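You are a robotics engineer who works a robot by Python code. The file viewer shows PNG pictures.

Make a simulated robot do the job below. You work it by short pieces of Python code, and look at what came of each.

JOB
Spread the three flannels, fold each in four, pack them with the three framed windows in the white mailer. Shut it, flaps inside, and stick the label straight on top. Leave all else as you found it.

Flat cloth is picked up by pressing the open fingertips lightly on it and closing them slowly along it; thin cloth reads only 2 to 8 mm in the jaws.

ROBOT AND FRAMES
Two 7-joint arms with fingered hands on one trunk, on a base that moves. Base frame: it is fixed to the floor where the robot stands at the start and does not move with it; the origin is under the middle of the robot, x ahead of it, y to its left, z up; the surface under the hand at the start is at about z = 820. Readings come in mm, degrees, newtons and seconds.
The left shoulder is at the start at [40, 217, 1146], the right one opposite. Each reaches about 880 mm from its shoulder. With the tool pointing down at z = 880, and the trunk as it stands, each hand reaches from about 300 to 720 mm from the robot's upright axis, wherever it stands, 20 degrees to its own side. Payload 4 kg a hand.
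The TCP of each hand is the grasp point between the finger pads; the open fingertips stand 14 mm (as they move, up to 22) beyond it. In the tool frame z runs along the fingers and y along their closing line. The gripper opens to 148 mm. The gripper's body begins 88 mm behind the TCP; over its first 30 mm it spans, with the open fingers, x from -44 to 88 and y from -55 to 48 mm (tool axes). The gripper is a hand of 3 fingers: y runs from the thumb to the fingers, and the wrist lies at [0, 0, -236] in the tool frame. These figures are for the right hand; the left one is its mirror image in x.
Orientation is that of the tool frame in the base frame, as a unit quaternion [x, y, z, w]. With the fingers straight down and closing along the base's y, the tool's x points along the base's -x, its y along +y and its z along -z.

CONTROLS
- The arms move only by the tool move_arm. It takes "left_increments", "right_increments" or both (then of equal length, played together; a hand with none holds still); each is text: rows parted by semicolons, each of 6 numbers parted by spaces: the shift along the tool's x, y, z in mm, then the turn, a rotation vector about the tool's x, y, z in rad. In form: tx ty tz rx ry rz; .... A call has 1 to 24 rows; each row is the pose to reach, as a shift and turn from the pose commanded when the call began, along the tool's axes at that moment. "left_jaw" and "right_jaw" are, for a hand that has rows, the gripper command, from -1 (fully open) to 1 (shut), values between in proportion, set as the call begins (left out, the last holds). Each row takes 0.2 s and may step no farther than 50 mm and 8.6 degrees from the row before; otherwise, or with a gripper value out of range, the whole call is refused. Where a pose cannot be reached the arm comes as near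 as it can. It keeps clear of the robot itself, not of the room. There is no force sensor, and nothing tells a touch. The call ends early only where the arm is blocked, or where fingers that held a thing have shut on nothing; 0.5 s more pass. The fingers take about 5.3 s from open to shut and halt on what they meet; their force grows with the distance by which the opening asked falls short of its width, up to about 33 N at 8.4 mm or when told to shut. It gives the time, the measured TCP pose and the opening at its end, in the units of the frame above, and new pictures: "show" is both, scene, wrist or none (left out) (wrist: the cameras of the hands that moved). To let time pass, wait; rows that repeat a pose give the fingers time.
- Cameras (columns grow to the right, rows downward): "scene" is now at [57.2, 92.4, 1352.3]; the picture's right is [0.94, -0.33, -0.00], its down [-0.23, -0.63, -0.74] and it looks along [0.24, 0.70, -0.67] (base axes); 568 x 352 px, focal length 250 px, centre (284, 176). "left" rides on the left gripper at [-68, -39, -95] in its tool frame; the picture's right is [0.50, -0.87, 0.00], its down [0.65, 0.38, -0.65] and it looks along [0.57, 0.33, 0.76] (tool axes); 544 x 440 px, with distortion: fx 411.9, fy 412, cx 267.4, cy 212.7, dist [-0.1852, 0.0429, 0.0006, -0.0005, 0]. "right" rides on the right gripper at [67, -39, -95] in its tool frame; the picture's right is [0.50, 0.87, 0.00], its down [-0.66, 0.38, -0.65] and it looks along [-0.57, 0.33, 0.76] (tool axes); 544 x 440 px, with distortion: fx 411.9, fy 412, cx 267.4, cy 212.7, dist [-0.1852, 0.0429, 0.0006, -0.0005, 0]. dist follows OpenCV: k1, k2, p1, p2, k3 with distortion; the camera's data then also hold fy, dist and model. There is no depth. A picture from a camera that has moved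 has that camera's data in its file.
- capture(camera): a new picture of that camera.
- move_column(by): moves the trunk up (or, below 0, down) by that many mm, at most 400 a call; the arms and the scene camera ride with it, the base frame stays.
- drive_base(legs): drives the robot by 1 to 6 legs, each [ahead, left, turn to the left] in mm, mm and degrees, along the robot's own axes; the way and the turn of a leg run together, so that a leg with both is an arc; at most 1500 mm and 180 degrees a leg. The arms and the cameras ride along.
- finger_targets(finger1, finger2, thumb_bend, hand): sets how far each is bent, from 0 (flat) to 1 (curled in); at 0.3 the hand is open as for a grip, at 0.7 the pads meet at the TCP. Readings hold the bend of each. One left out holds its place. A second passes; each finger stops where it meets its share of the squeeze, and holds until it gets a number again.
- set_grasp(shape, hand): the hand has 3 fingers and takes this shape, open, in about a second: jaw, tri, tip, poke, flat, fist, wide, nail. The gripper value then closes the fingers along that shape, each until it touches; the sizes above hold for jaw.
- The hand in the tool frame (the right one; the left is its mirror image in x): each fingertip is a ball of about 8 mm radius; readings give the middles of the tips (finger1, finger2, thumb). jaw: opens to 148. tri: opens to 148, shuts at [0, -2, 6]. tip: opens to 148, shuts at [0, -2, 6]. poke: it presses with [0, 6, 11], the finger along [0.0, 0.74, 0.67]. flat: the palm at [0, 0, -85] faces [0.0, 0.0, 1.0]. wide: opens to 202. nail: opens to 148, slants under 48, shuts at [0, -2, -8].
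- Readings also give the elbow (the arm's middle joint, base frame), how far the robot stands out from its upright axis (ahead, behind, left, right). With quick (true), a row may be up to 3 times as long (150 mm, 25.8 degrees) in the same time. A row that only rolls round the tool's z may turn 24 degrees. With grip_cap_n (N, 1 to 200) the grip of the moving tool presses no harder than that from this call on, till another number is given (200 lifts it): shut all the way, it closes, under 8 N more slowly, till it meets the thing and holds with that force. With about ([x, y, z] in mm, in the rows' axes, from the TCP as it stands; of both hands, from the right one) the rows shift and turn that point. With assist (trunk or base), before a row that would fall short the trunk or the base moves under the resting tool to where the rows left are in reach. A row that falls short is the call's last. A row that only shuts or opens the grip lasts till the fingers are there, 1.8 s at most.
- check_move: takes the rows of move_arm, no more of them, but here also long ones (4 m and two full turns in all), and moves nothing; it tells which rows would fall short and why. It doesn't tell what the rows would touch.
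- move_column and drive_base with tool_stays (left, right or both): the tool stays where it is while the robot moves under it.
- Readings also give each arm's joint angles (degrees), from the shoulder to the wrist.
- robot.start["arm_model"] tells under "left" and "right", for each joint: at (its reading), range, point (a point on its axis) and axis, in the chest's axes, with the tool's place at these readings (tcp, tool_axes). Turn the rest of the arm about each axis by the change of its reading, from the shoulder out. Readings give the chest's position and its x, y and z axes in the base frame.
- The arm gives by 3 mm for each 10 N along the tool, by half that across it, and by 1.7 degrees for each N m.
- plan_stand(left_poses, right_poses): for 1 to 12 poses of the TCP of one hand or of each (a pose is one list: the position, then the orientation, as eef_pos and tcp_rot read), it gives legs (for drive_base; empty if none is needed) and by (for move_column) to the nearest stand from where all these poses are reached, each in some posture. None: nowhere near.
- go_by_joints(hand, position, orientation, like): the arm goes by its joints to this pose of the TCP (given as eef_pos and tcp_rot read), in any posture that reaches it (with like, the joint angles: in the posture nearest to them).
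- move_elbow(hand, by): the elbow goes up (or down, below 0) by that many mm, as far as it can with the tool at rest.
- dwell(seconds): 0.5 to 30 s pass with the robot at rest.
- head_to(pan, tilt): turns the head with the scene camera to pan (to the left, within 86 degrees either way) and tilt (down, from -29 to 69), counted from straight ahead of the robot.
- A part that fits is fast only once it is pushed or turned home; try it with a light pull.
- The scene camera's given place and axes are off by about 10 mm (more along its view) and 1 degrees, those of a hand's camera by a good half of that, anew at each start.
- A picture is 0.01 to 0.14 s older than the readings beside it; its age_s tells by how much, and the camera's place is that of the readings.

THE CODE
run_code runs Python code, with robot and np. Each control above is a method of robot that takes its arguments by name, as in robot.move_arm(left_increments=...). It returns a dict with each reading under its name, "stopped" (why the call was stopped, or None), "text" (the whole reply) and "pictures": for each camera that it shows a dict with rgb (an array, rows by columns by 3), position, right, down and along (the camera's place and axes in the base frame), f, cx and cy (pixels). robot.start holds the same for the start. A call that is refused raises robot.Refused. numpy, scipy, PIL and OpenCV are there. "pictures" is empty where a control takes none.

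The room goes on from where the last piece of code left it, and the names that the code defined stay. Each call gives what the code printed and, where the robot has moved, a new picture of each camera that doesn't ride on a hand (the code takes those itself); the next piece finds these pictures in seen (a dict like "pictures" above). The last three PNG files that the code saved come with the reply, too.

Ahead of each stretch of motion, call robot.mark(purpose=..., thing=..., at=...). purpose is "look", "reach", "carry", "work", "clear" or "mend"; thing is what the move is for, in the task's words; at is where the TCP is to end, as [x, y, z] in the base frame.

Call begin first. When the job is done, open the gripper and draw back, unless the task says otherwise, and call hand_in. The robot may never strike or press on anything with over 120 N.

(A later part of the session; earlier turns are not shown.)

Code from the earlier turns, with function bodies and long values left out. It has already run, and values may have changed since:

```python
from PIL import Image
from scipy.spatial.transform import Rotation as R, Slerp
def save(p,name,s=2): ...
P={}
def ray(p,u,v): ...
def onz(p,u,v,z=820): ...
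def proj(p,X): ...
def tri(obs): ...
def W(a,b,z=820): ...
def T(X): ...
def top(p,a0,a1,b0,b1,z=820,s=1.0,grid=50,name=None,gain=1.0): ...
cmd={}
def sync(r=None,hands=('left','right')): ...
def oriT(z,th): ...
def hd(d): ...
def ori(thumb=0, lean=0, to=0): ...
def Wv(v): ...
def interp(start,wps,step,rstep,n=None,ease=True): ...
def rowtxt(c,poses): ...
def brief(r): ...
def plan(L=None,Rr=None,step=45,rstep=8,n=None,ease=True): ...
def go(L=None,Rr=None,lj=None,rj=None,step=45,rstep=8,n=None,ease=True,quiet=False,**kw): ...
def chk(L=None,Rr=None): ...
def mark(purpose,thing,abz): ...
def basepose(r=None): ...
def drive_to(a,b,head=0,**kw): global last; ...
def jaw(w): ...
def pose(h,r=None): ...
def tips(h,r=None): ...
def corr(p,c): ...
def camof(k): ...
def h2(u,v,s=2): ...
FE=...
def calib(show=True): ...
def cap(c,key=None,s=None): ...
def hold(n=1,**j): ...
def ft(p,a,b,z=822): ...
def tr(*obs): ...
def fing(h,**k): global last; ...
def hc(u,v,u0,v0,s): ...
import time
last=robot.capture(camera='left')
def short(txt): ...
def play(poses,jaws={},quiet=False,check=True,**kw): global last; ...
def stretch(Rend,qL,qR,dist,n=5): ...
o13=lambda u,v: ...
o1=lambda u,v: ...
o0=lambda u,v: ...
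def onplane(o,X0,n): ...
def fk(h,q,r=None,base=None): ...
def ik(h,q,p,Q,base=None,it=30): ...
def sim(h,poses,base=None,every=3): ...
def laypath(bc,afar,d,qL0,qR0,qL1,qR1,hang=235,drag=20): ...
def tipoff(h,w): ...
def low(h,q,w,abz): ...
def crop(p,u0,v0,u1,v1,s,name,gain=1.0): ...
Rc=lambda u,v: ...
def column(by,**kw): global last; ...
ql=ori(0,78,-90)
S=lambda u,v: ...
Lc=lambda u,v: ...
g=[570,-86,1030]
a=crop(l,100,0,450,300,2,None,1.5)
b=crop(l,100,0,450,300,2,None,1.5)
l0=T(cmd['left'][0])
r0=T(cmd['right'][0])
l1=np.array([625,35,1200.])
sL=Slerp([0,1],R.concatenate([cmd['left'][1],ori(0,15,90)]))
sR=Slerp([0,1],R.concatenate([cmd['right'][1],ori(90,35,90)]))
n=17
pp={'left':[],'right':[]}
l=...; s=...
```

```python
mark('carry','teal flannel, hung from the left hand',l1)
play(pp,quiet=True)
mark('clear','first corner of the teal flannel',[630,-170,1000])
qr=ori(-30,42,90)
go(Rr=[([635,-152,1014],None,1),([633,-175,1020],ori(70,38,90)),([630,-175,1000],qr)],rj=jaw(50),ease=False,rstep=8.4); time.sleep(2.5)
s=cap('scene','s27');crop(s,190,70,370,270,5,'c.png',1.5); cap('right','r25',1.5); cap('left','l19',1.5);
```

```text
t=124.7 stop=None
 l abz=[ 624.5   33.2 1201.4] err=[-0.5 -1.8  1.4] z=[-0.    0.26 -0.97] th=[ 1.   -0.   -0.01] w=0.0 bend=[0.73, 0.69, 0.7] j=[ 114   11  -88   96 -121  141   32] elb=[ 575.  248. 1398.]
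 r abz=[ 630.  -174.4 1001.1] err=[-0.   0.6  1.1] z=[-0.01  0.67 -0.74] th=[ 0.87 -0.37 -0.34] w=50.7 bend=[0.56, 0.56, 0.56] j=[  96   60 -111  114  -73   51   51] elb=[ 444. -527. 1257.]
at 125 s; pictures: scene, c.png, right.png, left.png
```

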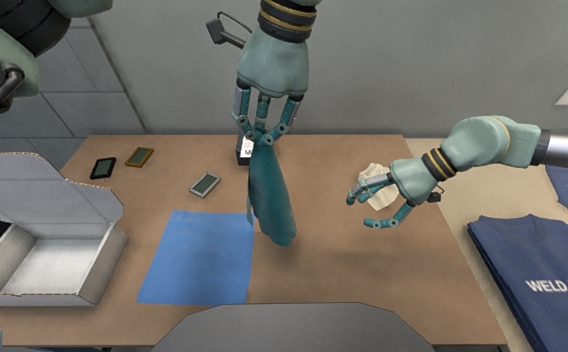

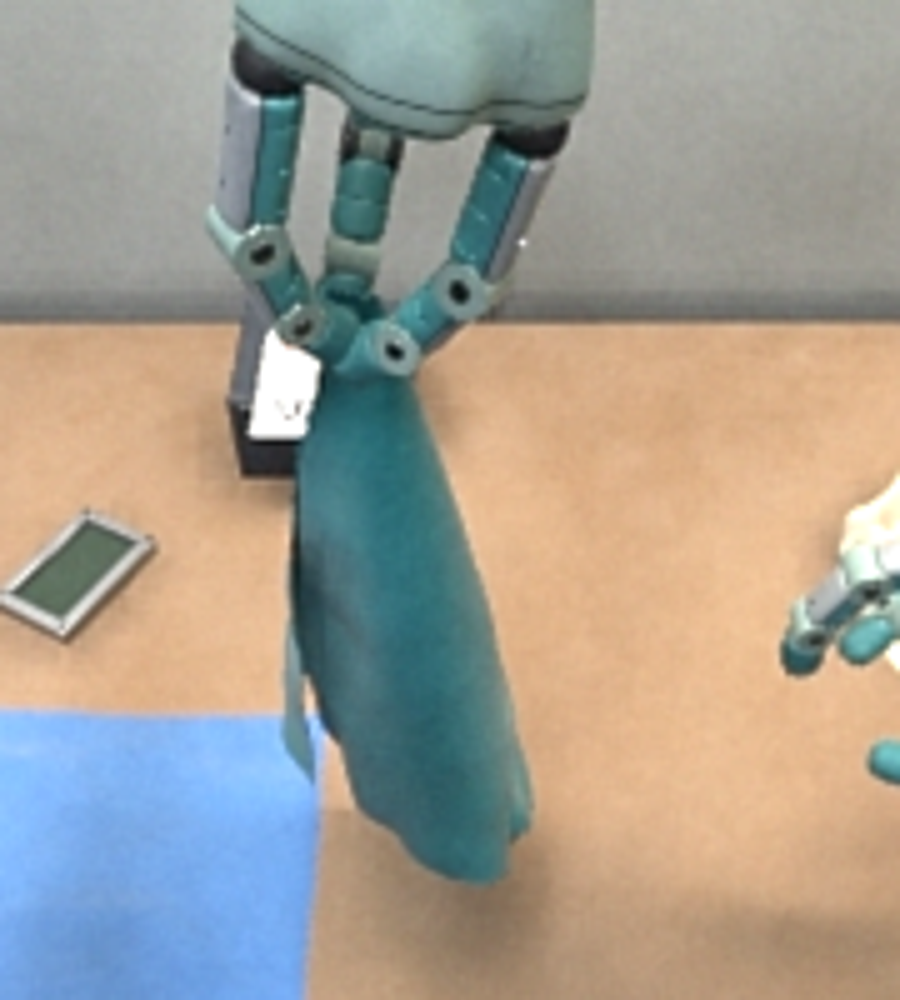

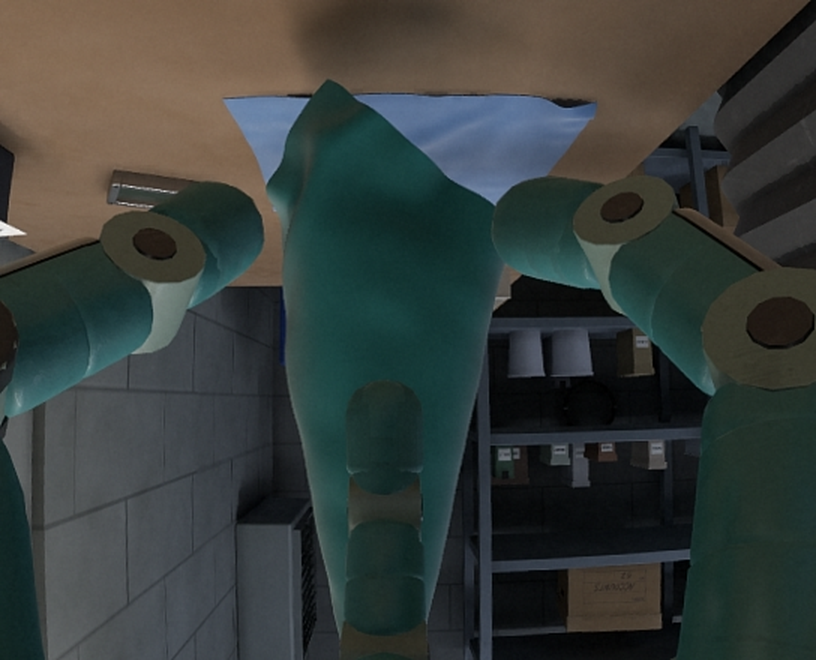

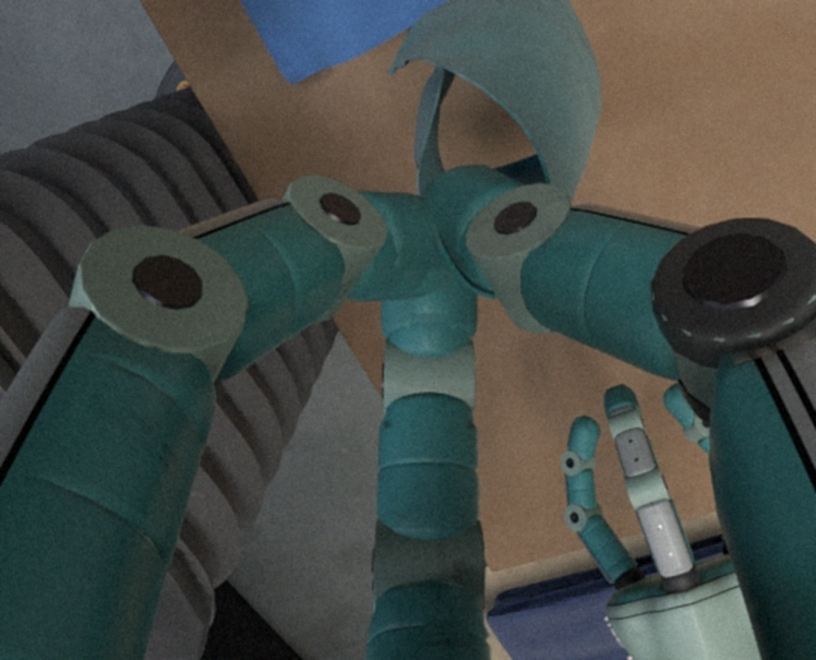

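```python
S=lambda u,v:(P['s27'],*hc(u,v,190,70,5)); Lc=lambda u,v:(P['l19'],*h2(u,v,1.5)); Rc=lambda u,v:(P['r25'],*h2(u,v,1.5))
tr(S(314,785),Lc(388,72)); tr(S(285,745),Lc(410,30)); tr(S(330,735),Lc(440,68)); tr(S(355,805),Lc(416,160)); tr(S(525,835),Rc(329,79))
crop(P['l19'],220,0,420,160,5,'c.png',1.8); crop(P['s27'],230,170,310,260,10,'c2.png',1.5);
```

```text
[593.8  59.2 982.1] [[-0.7, 0.1], [1.3, 1.6]]
[613.4  72.3 982.8] [[-0.5, 0.1], [0.9, 1.1]]
[617.5  51.1 984.1] [[0.4, -0.1], [-0.8, -1.0]]
[583.   27.8 991.9] [[5.7, -2.0], [-11.4, -11.4]]
[646.  -34.2 863.9] [[-0.9, -4.9], [15.4, -9.1]]
at 125 s; pictures: c.png, c2.png
```

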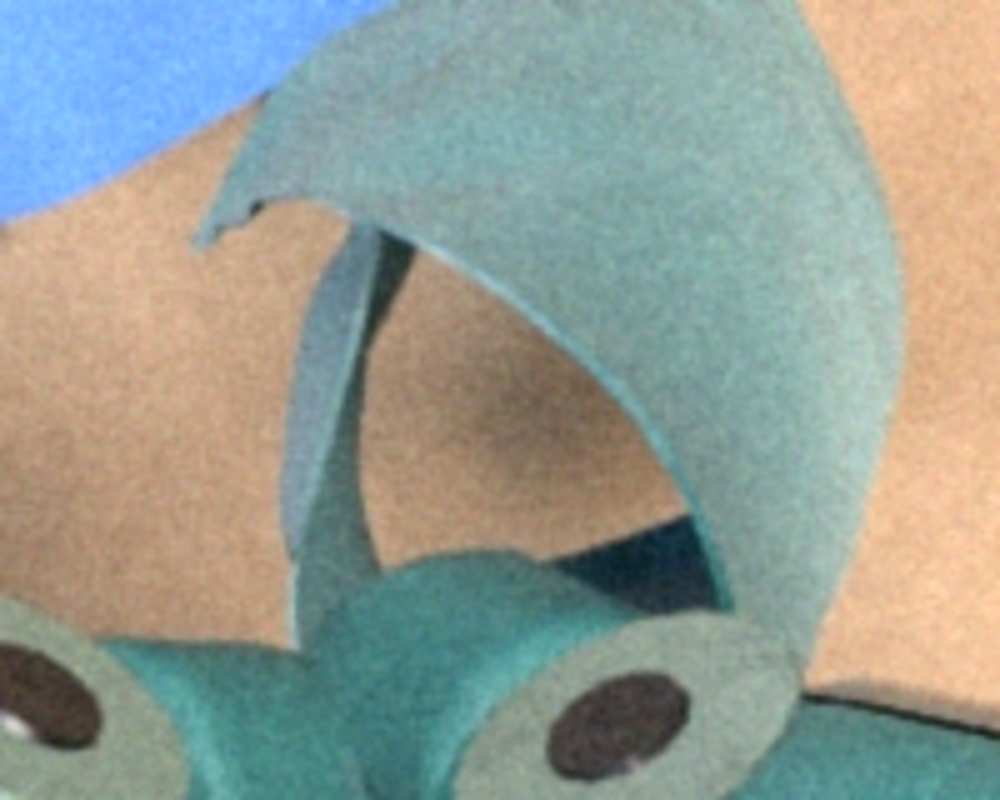

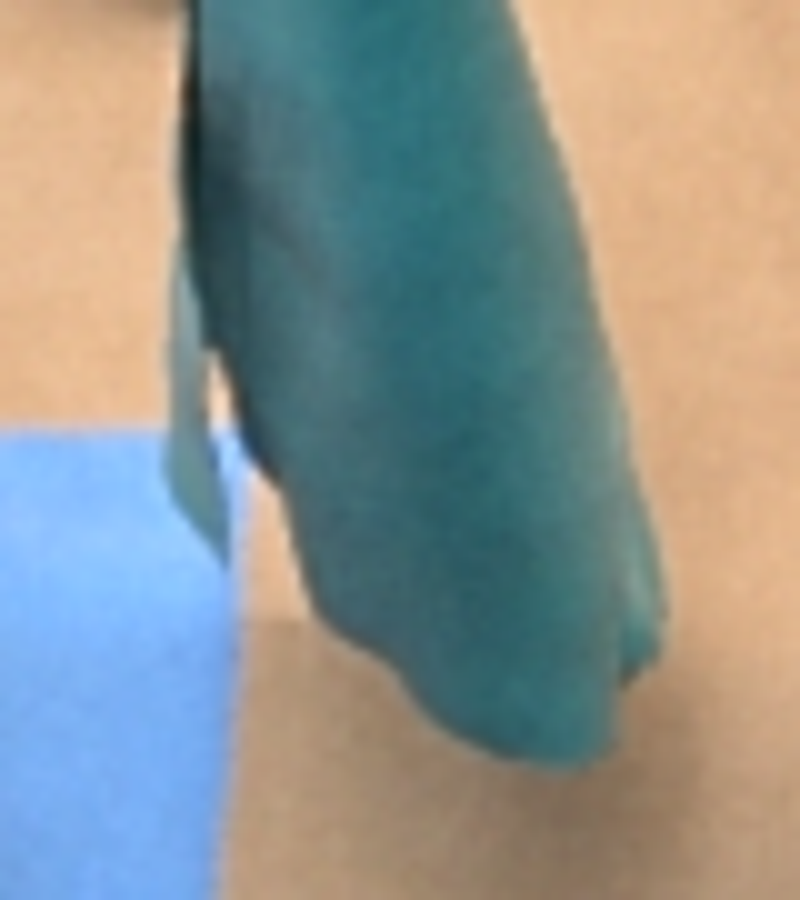

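```python
Rz=lambda d:R.from_euler('z',d,degrees=True)
q0=cmd['left'][1]
pp=plan([([610,15,1200],Rz(-75)*q0),([585,-15,1200],Rz(-150)*q0),([560,-50,1200],Rz(-220)*q0)],[([660,-200,1010],ori(20,42,120)),([670,-130,1010],ori(85,45,175))],rstep=8.4)
sim('left',pp['left'],every=5); sim('right',pp['right'],every=5)
chk([([610,15,1200],Rz(-75)*q0),([585,-15,1200],Rz(-150)*q0),([560,-50,1200],Rz(-220)*q0)],[([660,-200,1010],ori(20,42,120)),([670,-130,1010],ori(85,45,175)),([575,-85,1000],ori(85,45,175))]);
```

```text
l 0 [ 624.   34. 1200.] q [ 114   12  -88   97 -121  139   29] e0 elb [ 576.  247. 1398.] wr [ 620.  -27. 1428.]
l 5 [ 616.   23. 1200.] q [ 116   13  -87  107 -119  129    3] e0 elb [ 570.  258. 1408.] wr [ 573.  -20. 1428.]
l 10 [ 606.   11. 1200.] q [ 116   17  -84  115 -116  117  -26] e0 elb [ 566.  284. 1405.] wr [ 546.    6. 1428.]
l 15 [ 593.   -6. 1200.] q [ 113   21  -81  118 -110  107  -60] e0 elb [ 566.  307. 1391.] wr [ 544.   31. 1428.]
l 20 [ 579.  -24. 1200.] q [ 111   22  -79  114 -101  101 -101] e0 elb [ 571.  311. 1378.] wr [ 565.   36. 1428.]
l 25 [ 564.  -44. 1200.] q [ 110   17  -81  107  -93  102 -147] e0 elb [ 579.  284. 1375.] wr [ 593.   10. 1428.]
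l 27 [ 560.  -50. 1200.] q [ 110   15  -81  104  -91  104 -160] e0 elb [ 581.  271. 1377.] wr [ 599.   -3. 1428.]
r 0 [ 631. -176. 1000.] q [  95   59 -111  112  -71   52   47] e0 elb [ 450. -528. 1253.] wr [ 635. -334. 1175.]
r 5 [ 644. -187. 1005.] q [  93   55 -108  100  -66   69   14] e0 elb [ 473. -511. 1250.] wr [ 684. -342. 1177.]
r 10 [ 657. -198. 1009.] q [  94   49 -108   89  -68   85  -14] e0 elb [ 502. -484. 1253.] wr [ 730. -339. 1183.]
r 15 [ 663. -182. 1010.] q [  94   38 -110   77  -71  100  -40] e0 elb [ 543. -434. 1256.] wr [ 776. -298. 1181.]
r 20 [ 666. -159. 1010.] q [  95   26 -115   66  -76  115  -65] e0 elb [ 579. -368. 1260.] wr [ 812. -237. 1178.]
r 25 [ 669. -137. 1010.] q [  95   14 -122   55  -82  128  -92] e0 elb [ 601. -294. 1265.] wr [ 833. -167. 1177.]
r 27 [ 670. -130. 1010.] q [  96   11 -124   52  -85  132 -100] e0 elb [ 604. -272. 1266.] wr [ 836. -145. 1177.]
['every row is in reach', 'left fingertips at the last pose, as now bent (base frame): [[532.0, 181.0, 1199.0], [534.0, 187.0, 1192.0], [523.0, 183.0, 1195.0]]', 'right fingertips at the last pose, as now bent (base frame): [[580.0, 147.0, 976.0], [541.0, 134.0, 1017.0], [544.0, 188.0, 997.0]]']
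at 125 s; pictures: scene
```

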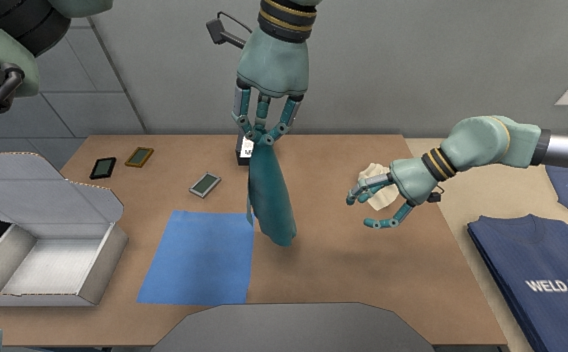

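```python
mark('reach','side corner of the teal flannel',[670,-130,1010])
play(pp,{'right':jaw(36)}); time.sleep(2.5)
s=cap('scene','s28');crop(s,230,90,410,290,5,'c.png',1.5); cap('right','r26',2); cap('left','l20',1.5);
```

```text
Traceback (most recent call last):
  File "code61", line 3, in <module>
    play(pp,{'right':jaw(36)}); time.sleep(2.5)
    ~~~~^^^^^^^^^^^^^^^^^^^^^^
  File "code26", line 11, in play
    if short(r['text']): raise RuntimeError('NOT MOVED: '+str(short(r['text'])))
                         ^^^^^^^^^^^^^^^^^^^^^^^^^^^^^^^^^^^^^^^^^^^^^^^^^^^^^^^
RuntimeError: NOT MOVED: ['left hand would fall short: row 20, 21 (row 20: joint 3, 7 at its end (1 is at the shoulder); short by 1.0 mm and 17.0 degrees; another posture of the arm reaches the last pose; with assist the robot looks for a place from which the rows are in reach)']
at 125 s; pictures: scene
```

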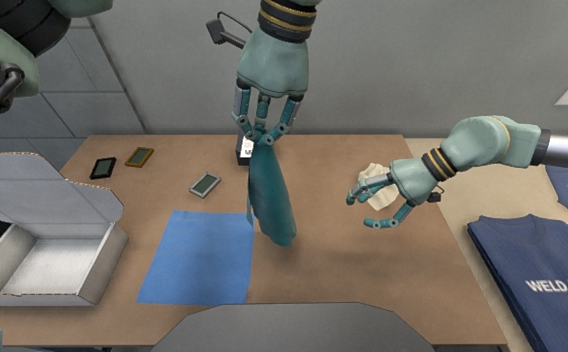

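```python
def rowtxt(c,poses):
    out=[];prev=np.zeros(3)
    for p,q in poses:
        v=(c[1].inv()*q).as_rotvec(); nv=np.linalg.norm(v)
        if nv>1e-6:
            v2=v*(1-2*np.pi/nv)
            if np.linalg.norm(v2-prev)<np.linalg.norm(v-prev): v=v2
        prev=v; out.append(' '.join('%.4f'%x for x in np.concatenate([c[1].inv().apply(p-c[0]),v])))
    return '; '.join(out)
play(pp,{'right':jaw(36)}); time.sleep(2.5)
s=cap('scene','s28');crop(s,230,90,410,290,5,'c.png',1.5); cap('right','r26',2); cap('left','l20',1.5);
```

```text
t=133.4 stop=None
 l abz=[ 559.6  -50.7 1201.3] err=[-0.4 -0.7  1.3] z=[-0.17 -0.2  -0.96] th=[-0.77  0.64  0.  ] w=0.0 bend=[0.73, 0.69, 0.7] j=[ 111   15  -81  104  -91  104 -159] elb=[ 580.  271. 1379.]
 r abz=[ 669.8 -129.2 1011.4] err=[-0.2  0.8  1.4] z=[-0.7   0.06 -0.71] th=[ 0.09  1.   -0.  ] w=35.9 bend=[0.6, 0.6, 0.6] j=[  96   12 -122   56  -85  130  -98] elb=[ 601. -279. 1270.]
at 136 s; pictures: scene, c.png, right.png, left.png
```

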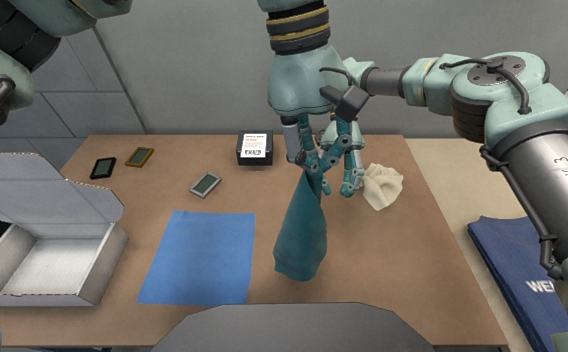

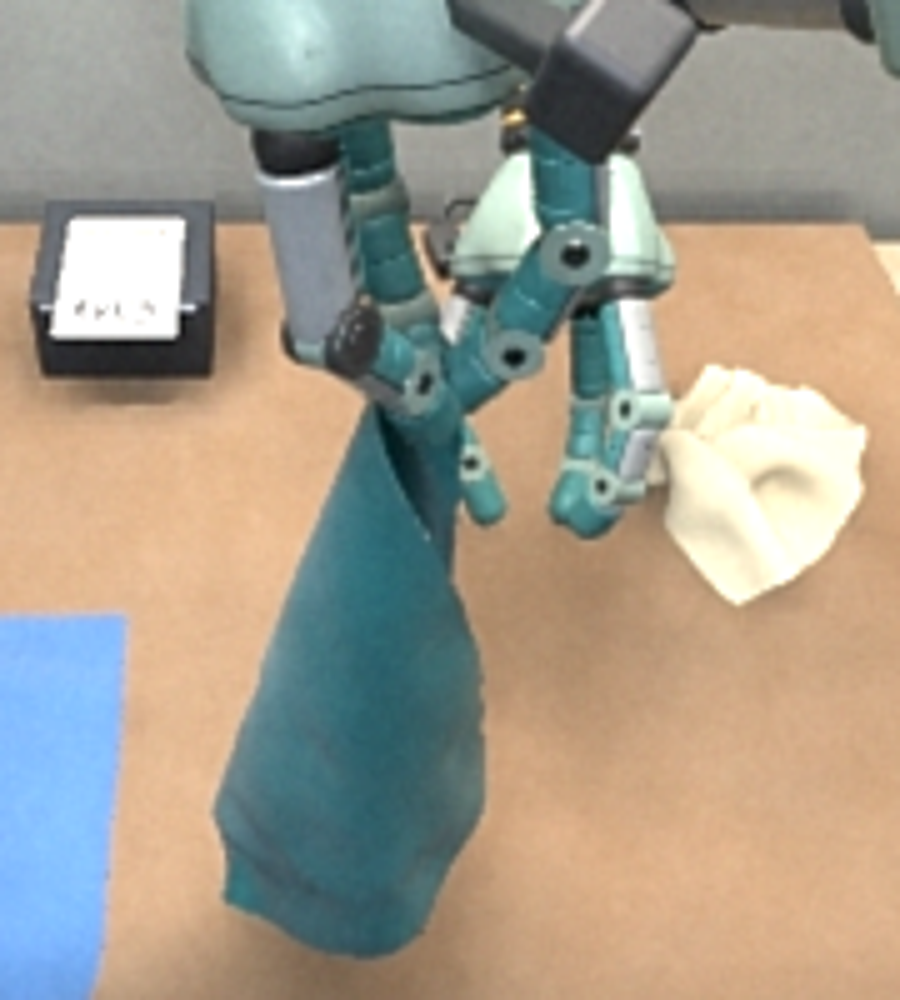

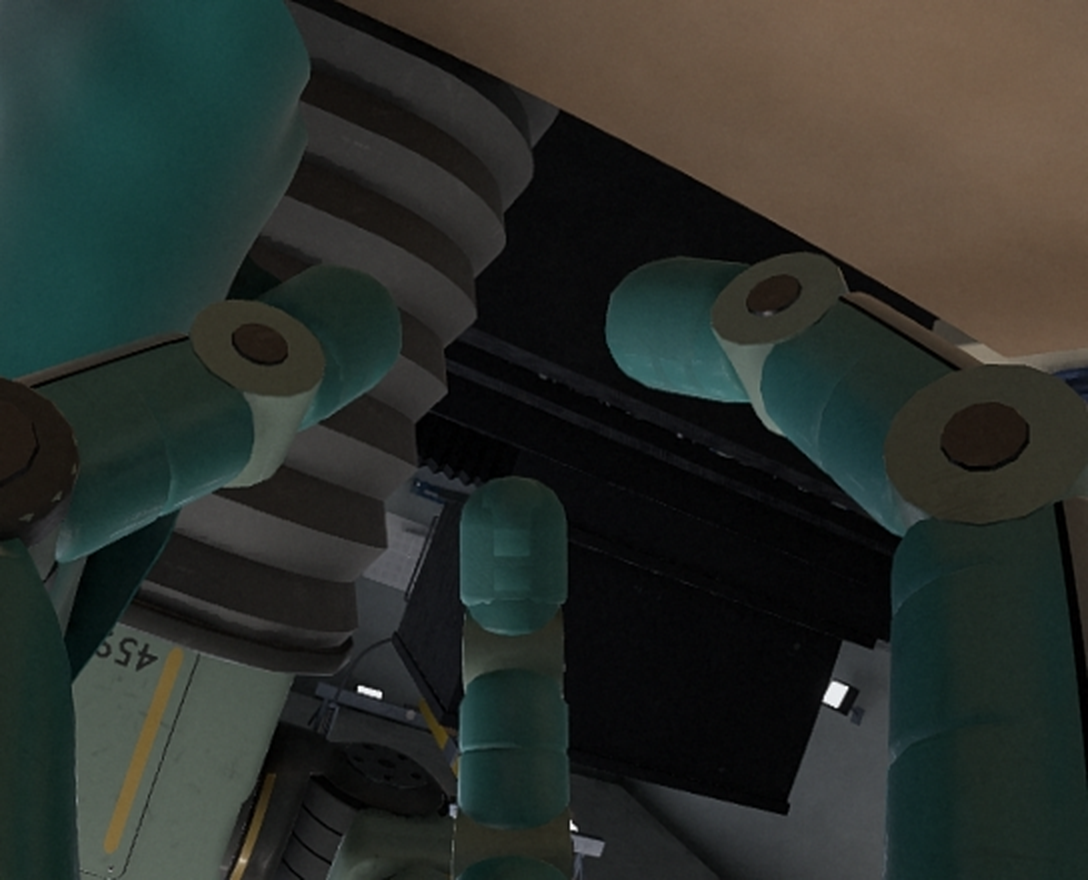

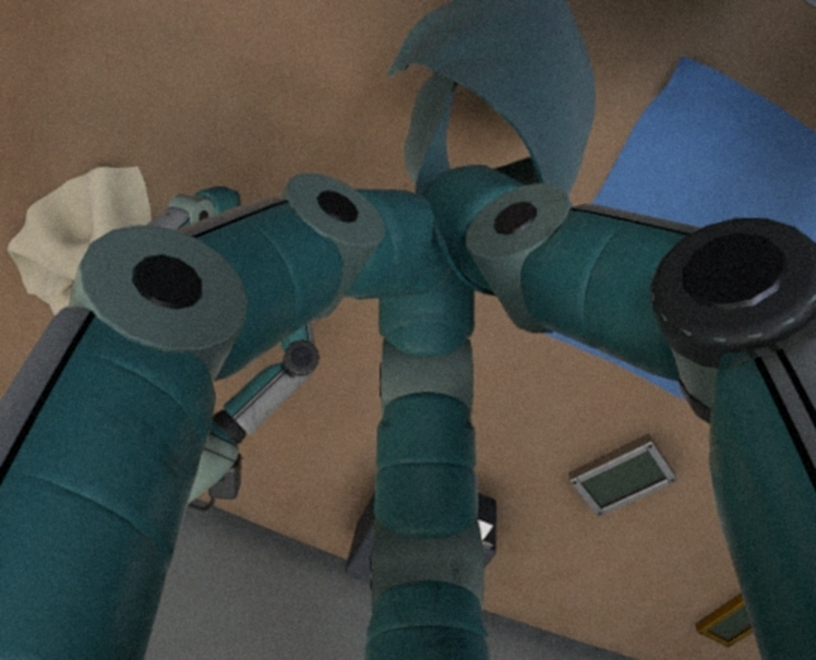

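```python
Lc=lambda u,v:(P['l20'],*h2(u,v,1.5))
for uv,z in [((389,73),982),((410,30),983),((440,5),970),((412,65),1010),((432,73),984),((415,105),975),((405,160),960),((415,195),950),((455,85),1040)]:
    X=onz(*Lc(*uv),z=z); print(uv,T(X).round(),'scene',((proj(P['s28'],X)-[230,90])*5).round(),'right',(proj(P['r26'],X)*2).round())
crop(P['l20'],230,0,410,150,5,'c.png',1.8);crop(P['r26'],0,0,220,400,2.5,'c2.png',2.5);
```

```text
(389, 73) [562. -89. 982.] scene [474. 747.] right [316. 287.]
(410, 30) [539. -86. 983.] scene [476. 801.] right [306. 304.]
(440, 5) [523. -78. 970.] scene [457. 855.] right [298. 266.]
(412, 65) [ 551.  -77. 1010.] scene [456. 739.] right [239. 372.]
(432, 73) [554. -69. 984.] scene [427. 765.] right [245. 273.]
(415, 105) [573. -71. 975.] scene [426. 731.] right [263. 228.]
(405, 160) [606. -66. 960.] scene [403. 680.] right [261. 118.]
(415, 195) [626. -53. 950.] scene [369. 654.] right [220.  13.]
(455, 85) [ 548.  -56. 1040.] scene [407. 707.] right [126. 445.]
at 136 s; pictures: c.png, c2.png
```

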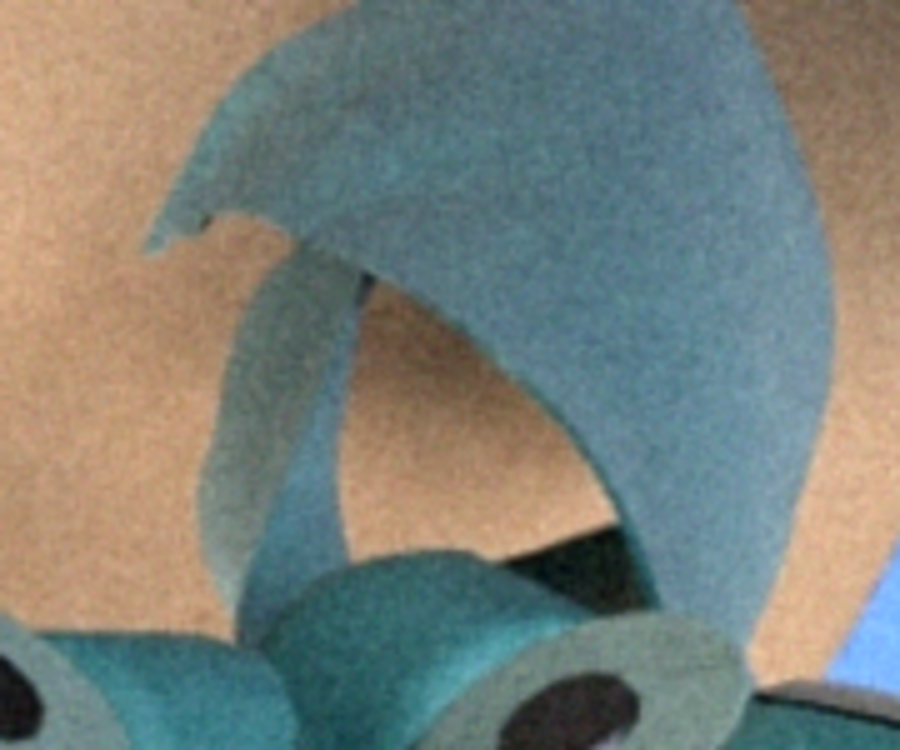

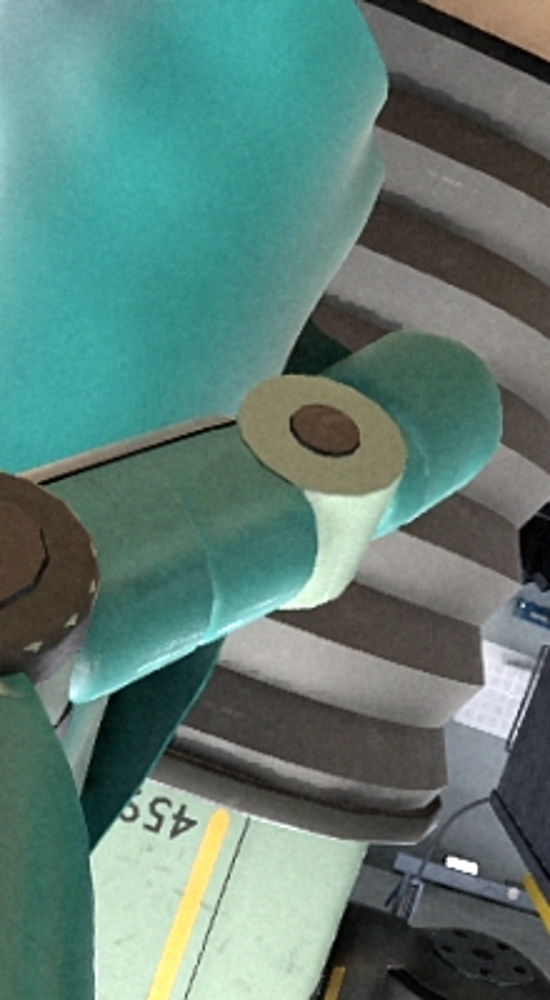

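```python
qr=ori(70,45,160); g=np.array([547,-93,1000.])
mark('reach','side corner of the teal flannel',g)
go(Rr=[(g+[55,-18,0],qr,25),(g+[32,-6,0],qr,12)],rj=jaw(28)); time.sleep(1.5)
s=cap('scene','s29');crop(s,250,170,390,290,7,'c.png',1.5); p=cap('right','r27');crop(p,80,40,420,340,3,'c2.png',2); l=cap('left','l21');crop(l,150,0,410,170,4,'c3.png',1.8);
```

```text
t=138.2 stop=None
 l abz=[ 559.7  -50.9 1201.3] err=[-0.3 -0.9  1.3] z=[-0.17 -0.2  -0.97] th=[-0.77  0.64  0.  ] w=0.0 bend=[0.73, 0.69, 0.7] j=[ 110   15  -81  104  -91  104 -159] elb=[ 580.  272. 1380.]
 r abz=[ 578.   -99.1 1000.8] err=[-1.  -0.1  0.8] z=[-0.67  0.24 -0.71] th=[ 0.34  0.94 -0.  ] w=27.8 bend=[0.63, 0.63, 0.63] j=[  92   28 -108   90  -76  102  -50] elb=[ 574. -373. 1251.]
at 138 s; pictures: scene, c.png, c2.png, c3.png
```

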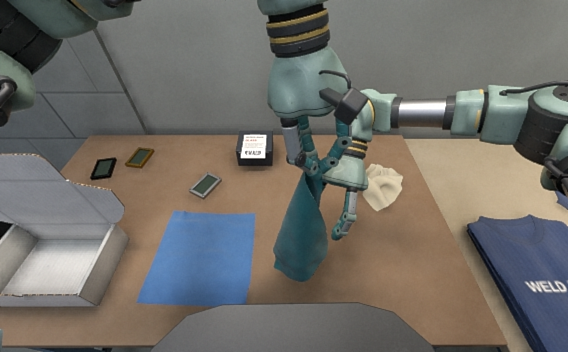

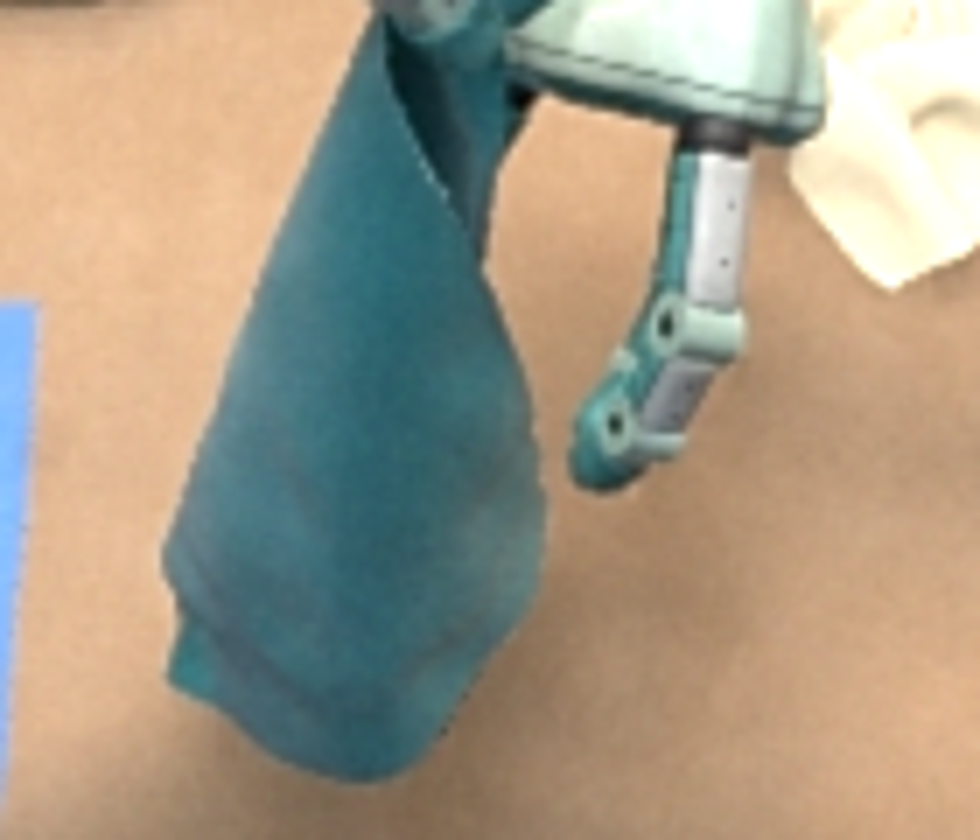

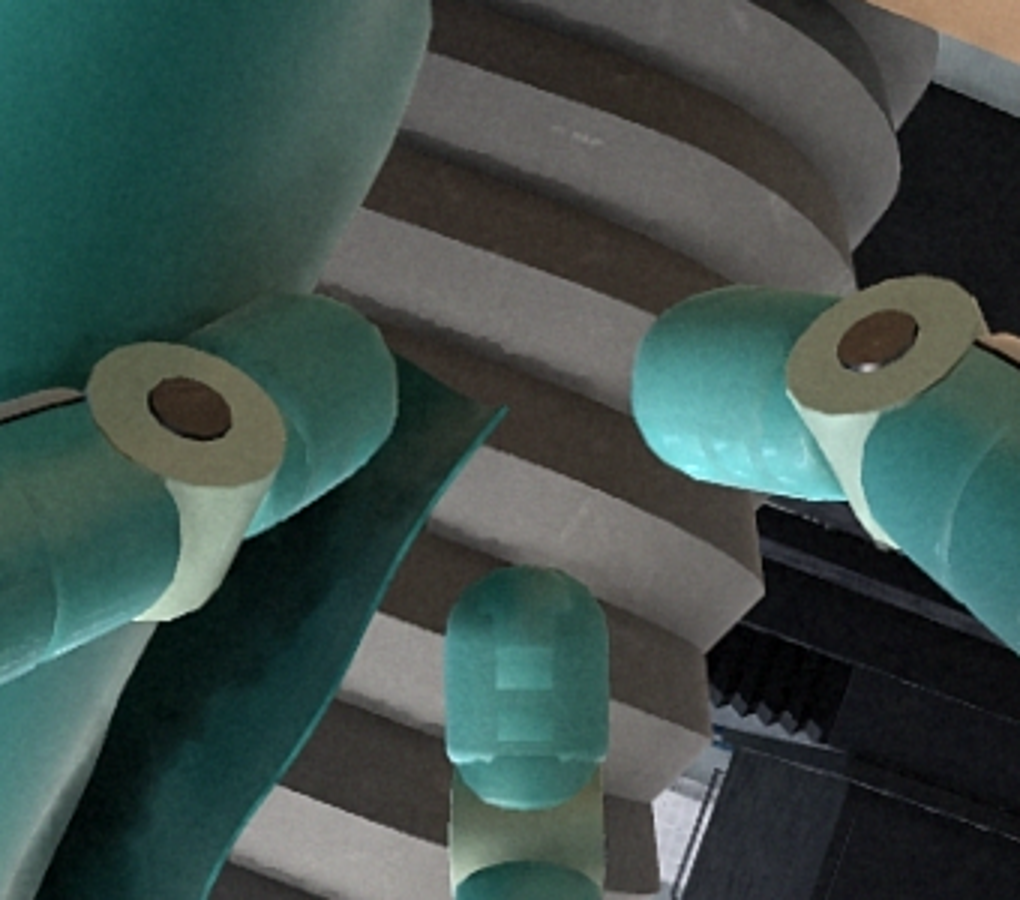

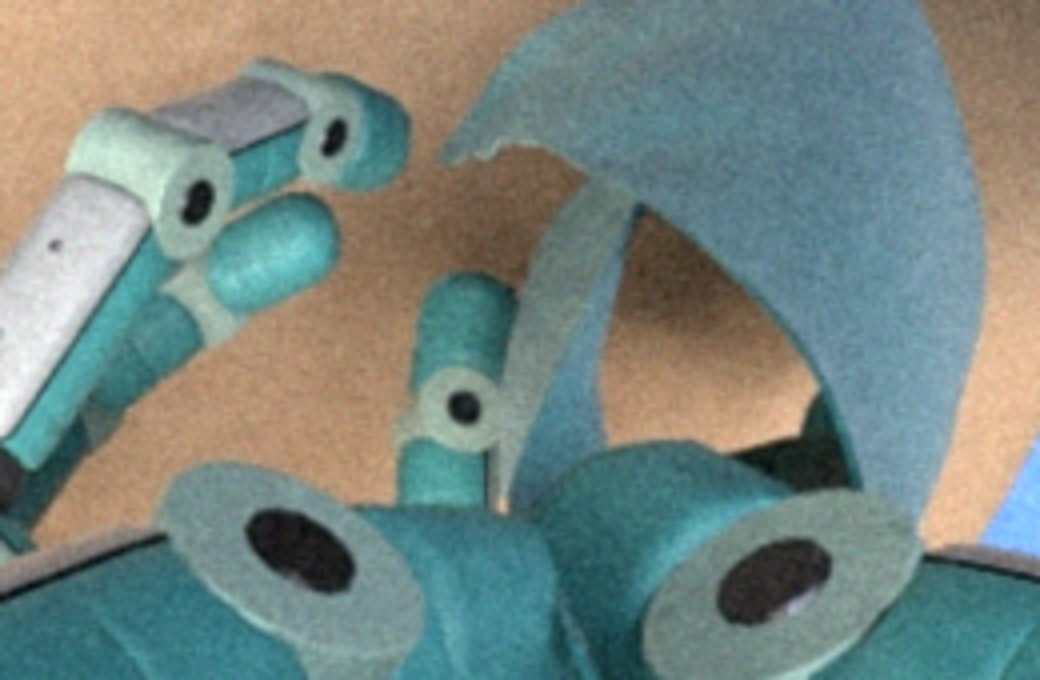

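```python
D=tr((P['r27'],*hc(508,407,80,40,3)),(P['l21'],*hc(440,163,150,0,4)))
FE['cd']=[('r27',*hc(508,407,80,40,3)),('l21',*hc(440,163,150,0,4))]
g=D+[-17,-2,14]; print(g)
go(Rr=[(g,qr,11)],quiet=True)
a=crop(cap('right','r28'),80,40,420,340,2,None,2); b=crop(cap('left','l22'),150,0,410,150,4,None,1.8)
Image.fromarray(np.hstack([a,b])).save('c.png')
```

```text
[555.8 -90.7 985.9] [[-1.1, -0.5], [-0.5, -0.3]]
[538.83991316 -92.68539762 999.94507147]
at 140 s; pictures: scene, c.png
```

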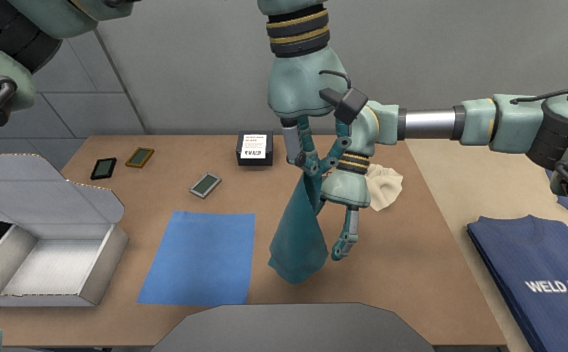

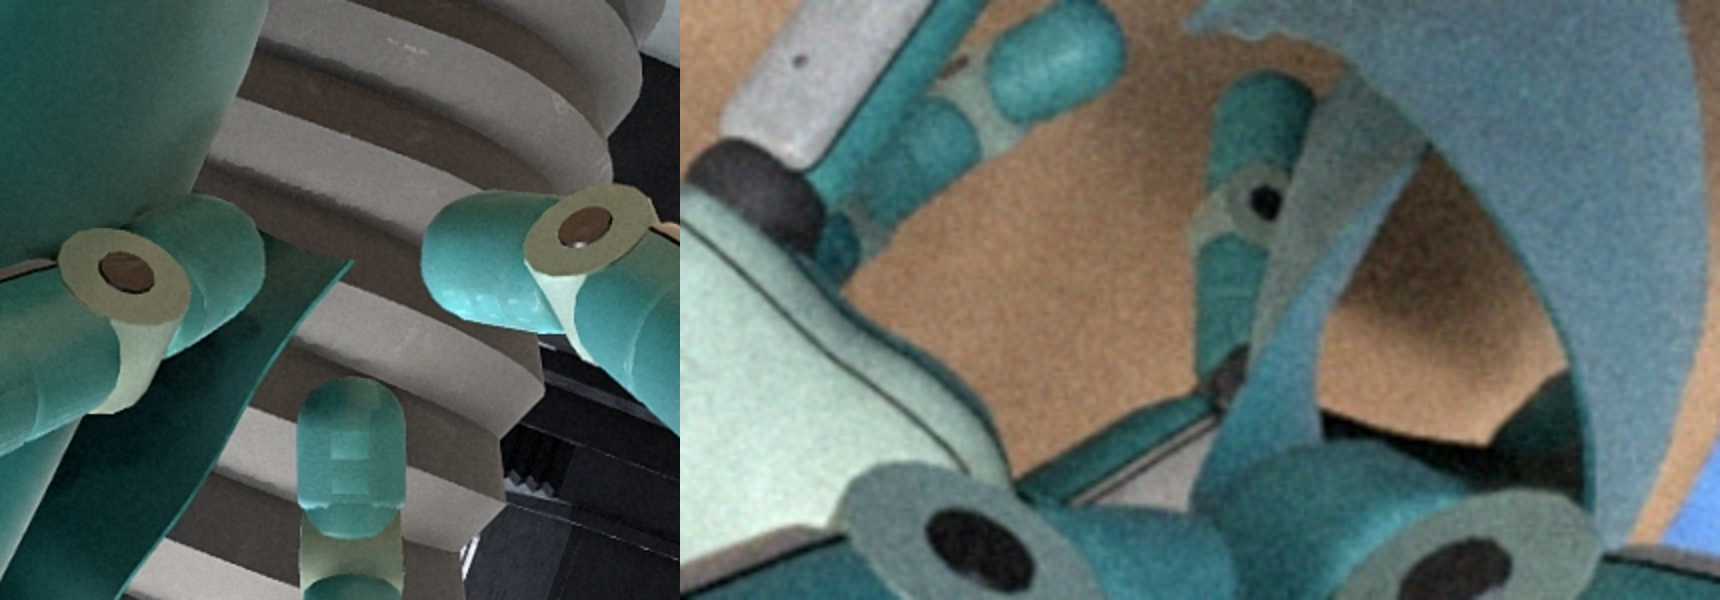

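```python
D2=tr((P['r28'],*hc(353,261,80,40,2)),(P['l22'],*hc(505,25,150,0,4)))
print([T(t).round(1) for t in tips('right')]); p_,q_=pose('right'); print(q_.inv().apply(Wv(D2)-p_))
for uv in [(265,380),(200,490)]:
    for yy in (-3,-8):
        o,d=ray(P['r28'],*hc(*uv,80,40,2)); o=q_.inv().apply(o-p_); d=q_.inv().apply(d); print((o+d*(yy-o[1])/d[1]).round(1))
s=cap('scene','s30');crop(s,250,170,390,290,7,'c.png',1.5); save(P['l22'],'left.png',1.5)
```

```text
[528.7 -87.8 985.9] [[1.0, 0.5], [0.5, 0.2]]
[array([ 543.7, -106.5,  983.4]), array([ 517.9,  -97.1, 1008.8]), array([541.8, -70.6, 995.3])]
[ 2.65879626 -1.34599947 17.56404234]
[-29.1  -3.   18.9]
[-14.   -8.    2.1]
[-61.3  -3.   16.1]
[-41.3  -8.   -0.2]
at 141 s; pictures: c.png, left.png
```

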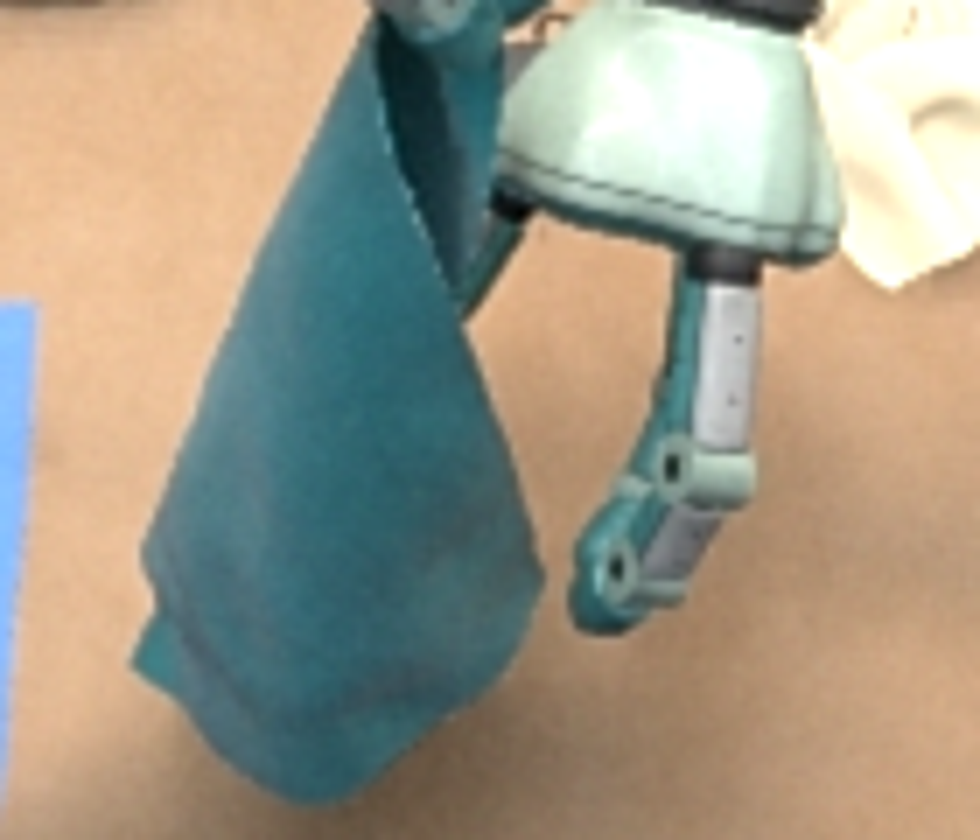

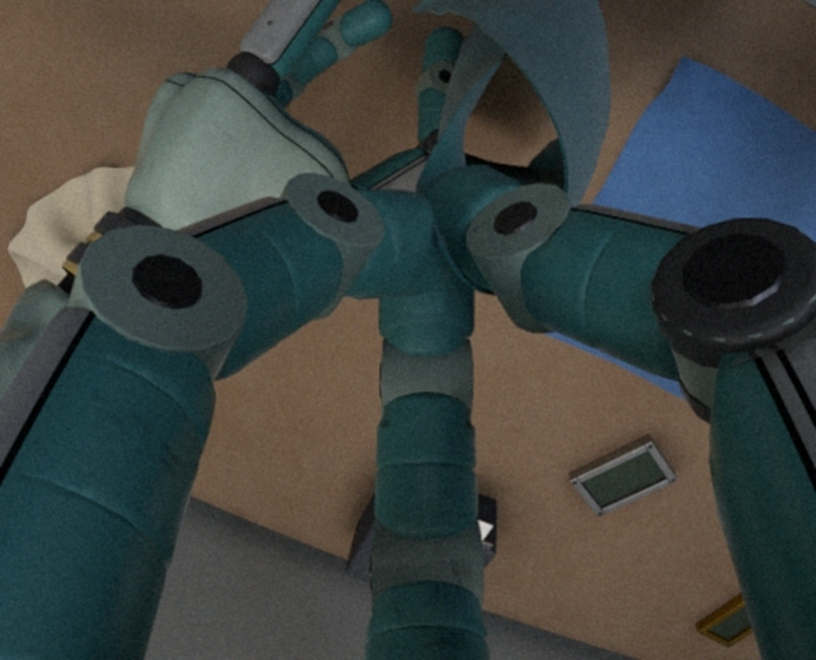

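```python
g2=g+[-16,4,-14]
go(Rr=[(g+[-6,0,-22],None,8),(g2,None,6)],quiet=True,ease=False); time.sleep(1)
a=crop(cap('right','r29'),80,40,420,340,2,None,2); b=crop(cap('left','l23'),150,0,410,150,4,None,1.8)
Image.fromarray(np.hstack([a,b])).save('c.png'); s=cap('scene','s31');crop(s,250,170,390,290,7,'c2.png',1.5);
```

```text
at 143 s; pictures: scene, c.png, c2.png
```

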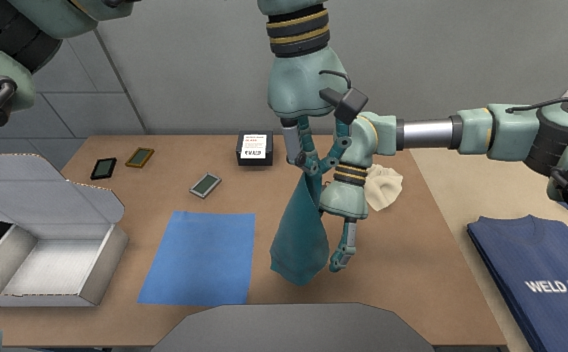

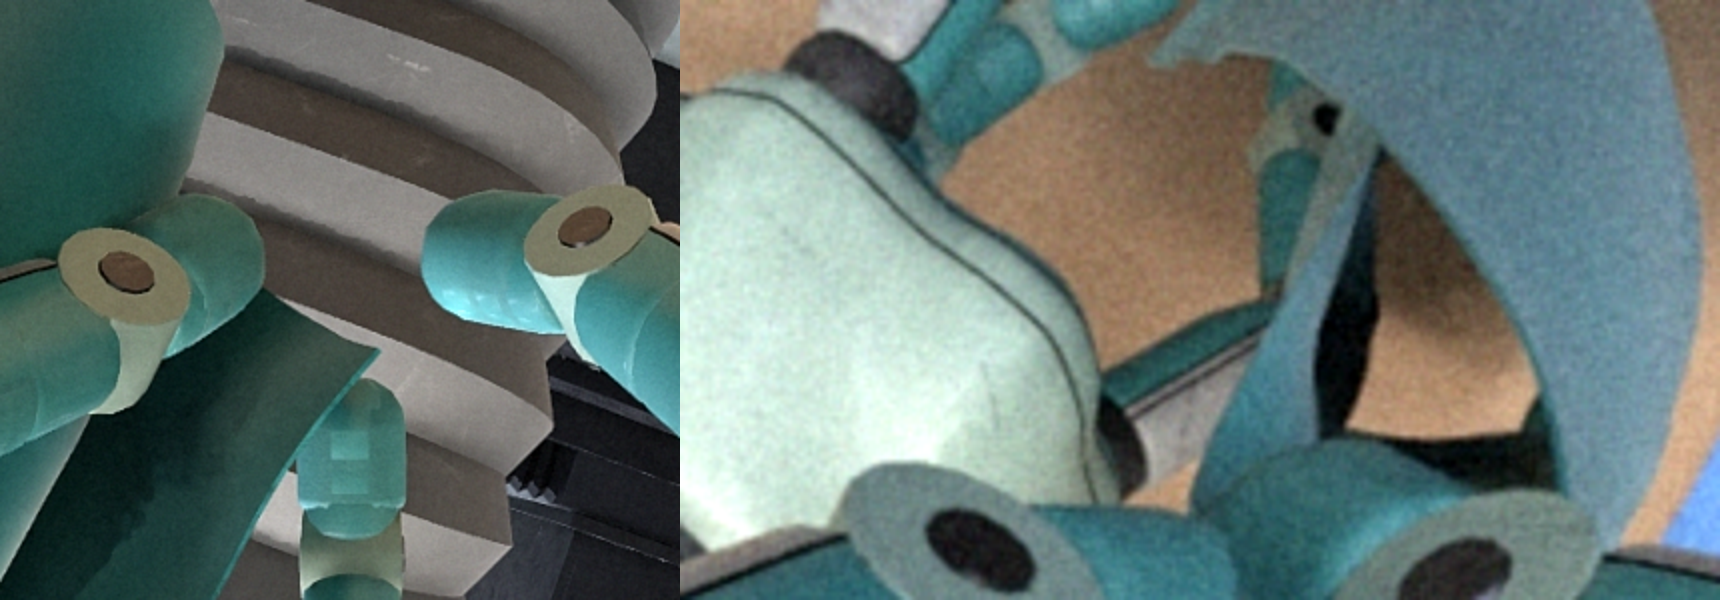

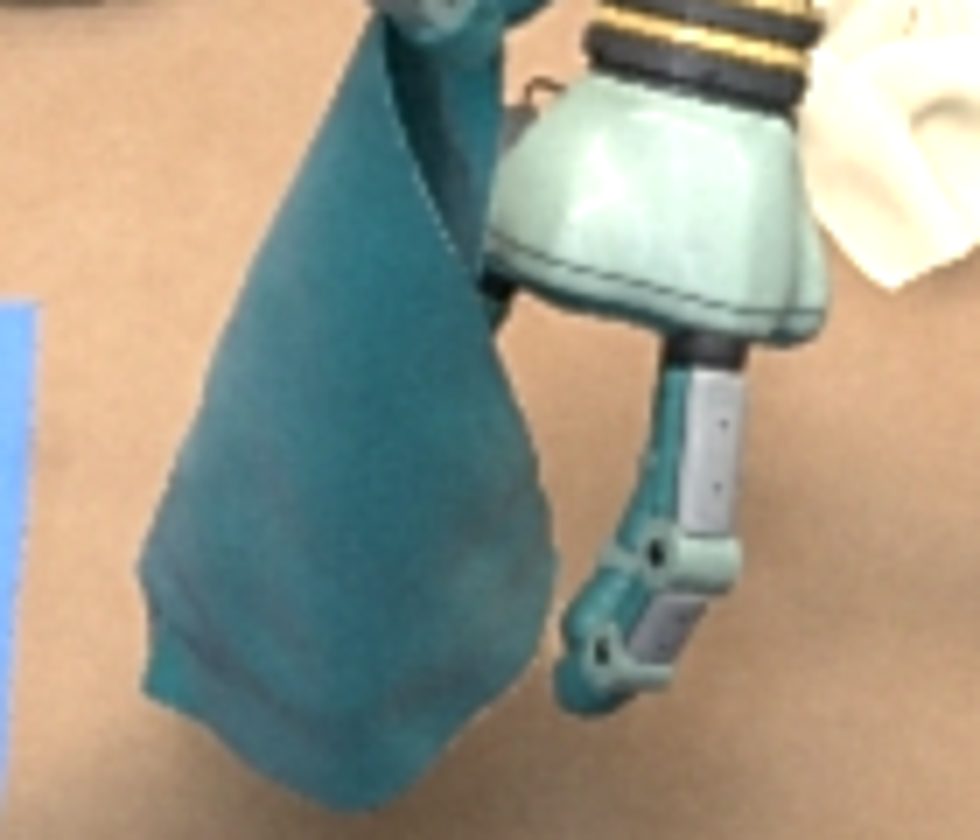

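```python
D2=tr((P['r29'],*hc(379,349,80,40,2)),(P['l23'],*hc(1145-680,67,150,0,4)))
p_,q_=pose('right'); print(T(p_),q_.inv().apply(Wv(D2)-p_))
for uv in [(262,290),(300,445),(215,595)]:
    for yy in (0,-4,-8):
        o,d=ray(P['r29'],*hc(*uv,80,40,2)); o=q_.inv().apply(o-p_); d=q_.inv().apply(d); X=(o+d*(yy-o[1])/d[1]); print(uv,X.round(1),T(p_+q_.apply(X)).round())
```

```text
[538.  -92.2 987.6] [[-0.5, -0.2], [-0.2, -0.1]]
[522.19551196 -88.54093566 986.6       ] [ 10.69433579  -1.9148647  -12.02390685]
(262, 290) [-50.6   0.   73.3] [440. -59. 970.]
(262, 290) [-37.1  -4.   55. ] [462. -63. 974.]
(262, 290) [-23.7  -8.   36.7] [485. -67. 977.]
(300, 445) [-17.2   0.   -5.4] [ 514.  -86. 1003.]
(300, 445) [ -7.4  -4.  -15. ] [ 529.  -87. 1002.]
(300, 445) [  2.3  -8.  -24.5] [ 543.  -87. 1002.]
(215, 595) [-50.    0.  -14.2] [ 498.  -80. 1032.]
(215, 595) [-36.7  -4.  -22.8] [ 514.  -81. 1029.]
(215, 595) [-23.3  -8.  -31.3] [ 530.  -83. 1025.]
at 143 s; pictures: none, as the robot has not moved
```

```python
g3=g2+[-1,1,15]
go(Rr=[(g3,None,6)],quiet=True,ease=False)
a=crop(cap('right','r30'),80,40,420,340,2,None,2); b=crop(cap('left','l24'),150,0,410,150,4,None,1.8)
Image.fromarray(np.hstack([a,b])).save('c.png')
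```

```text
at 145 s; pictures: scene, c.png
```

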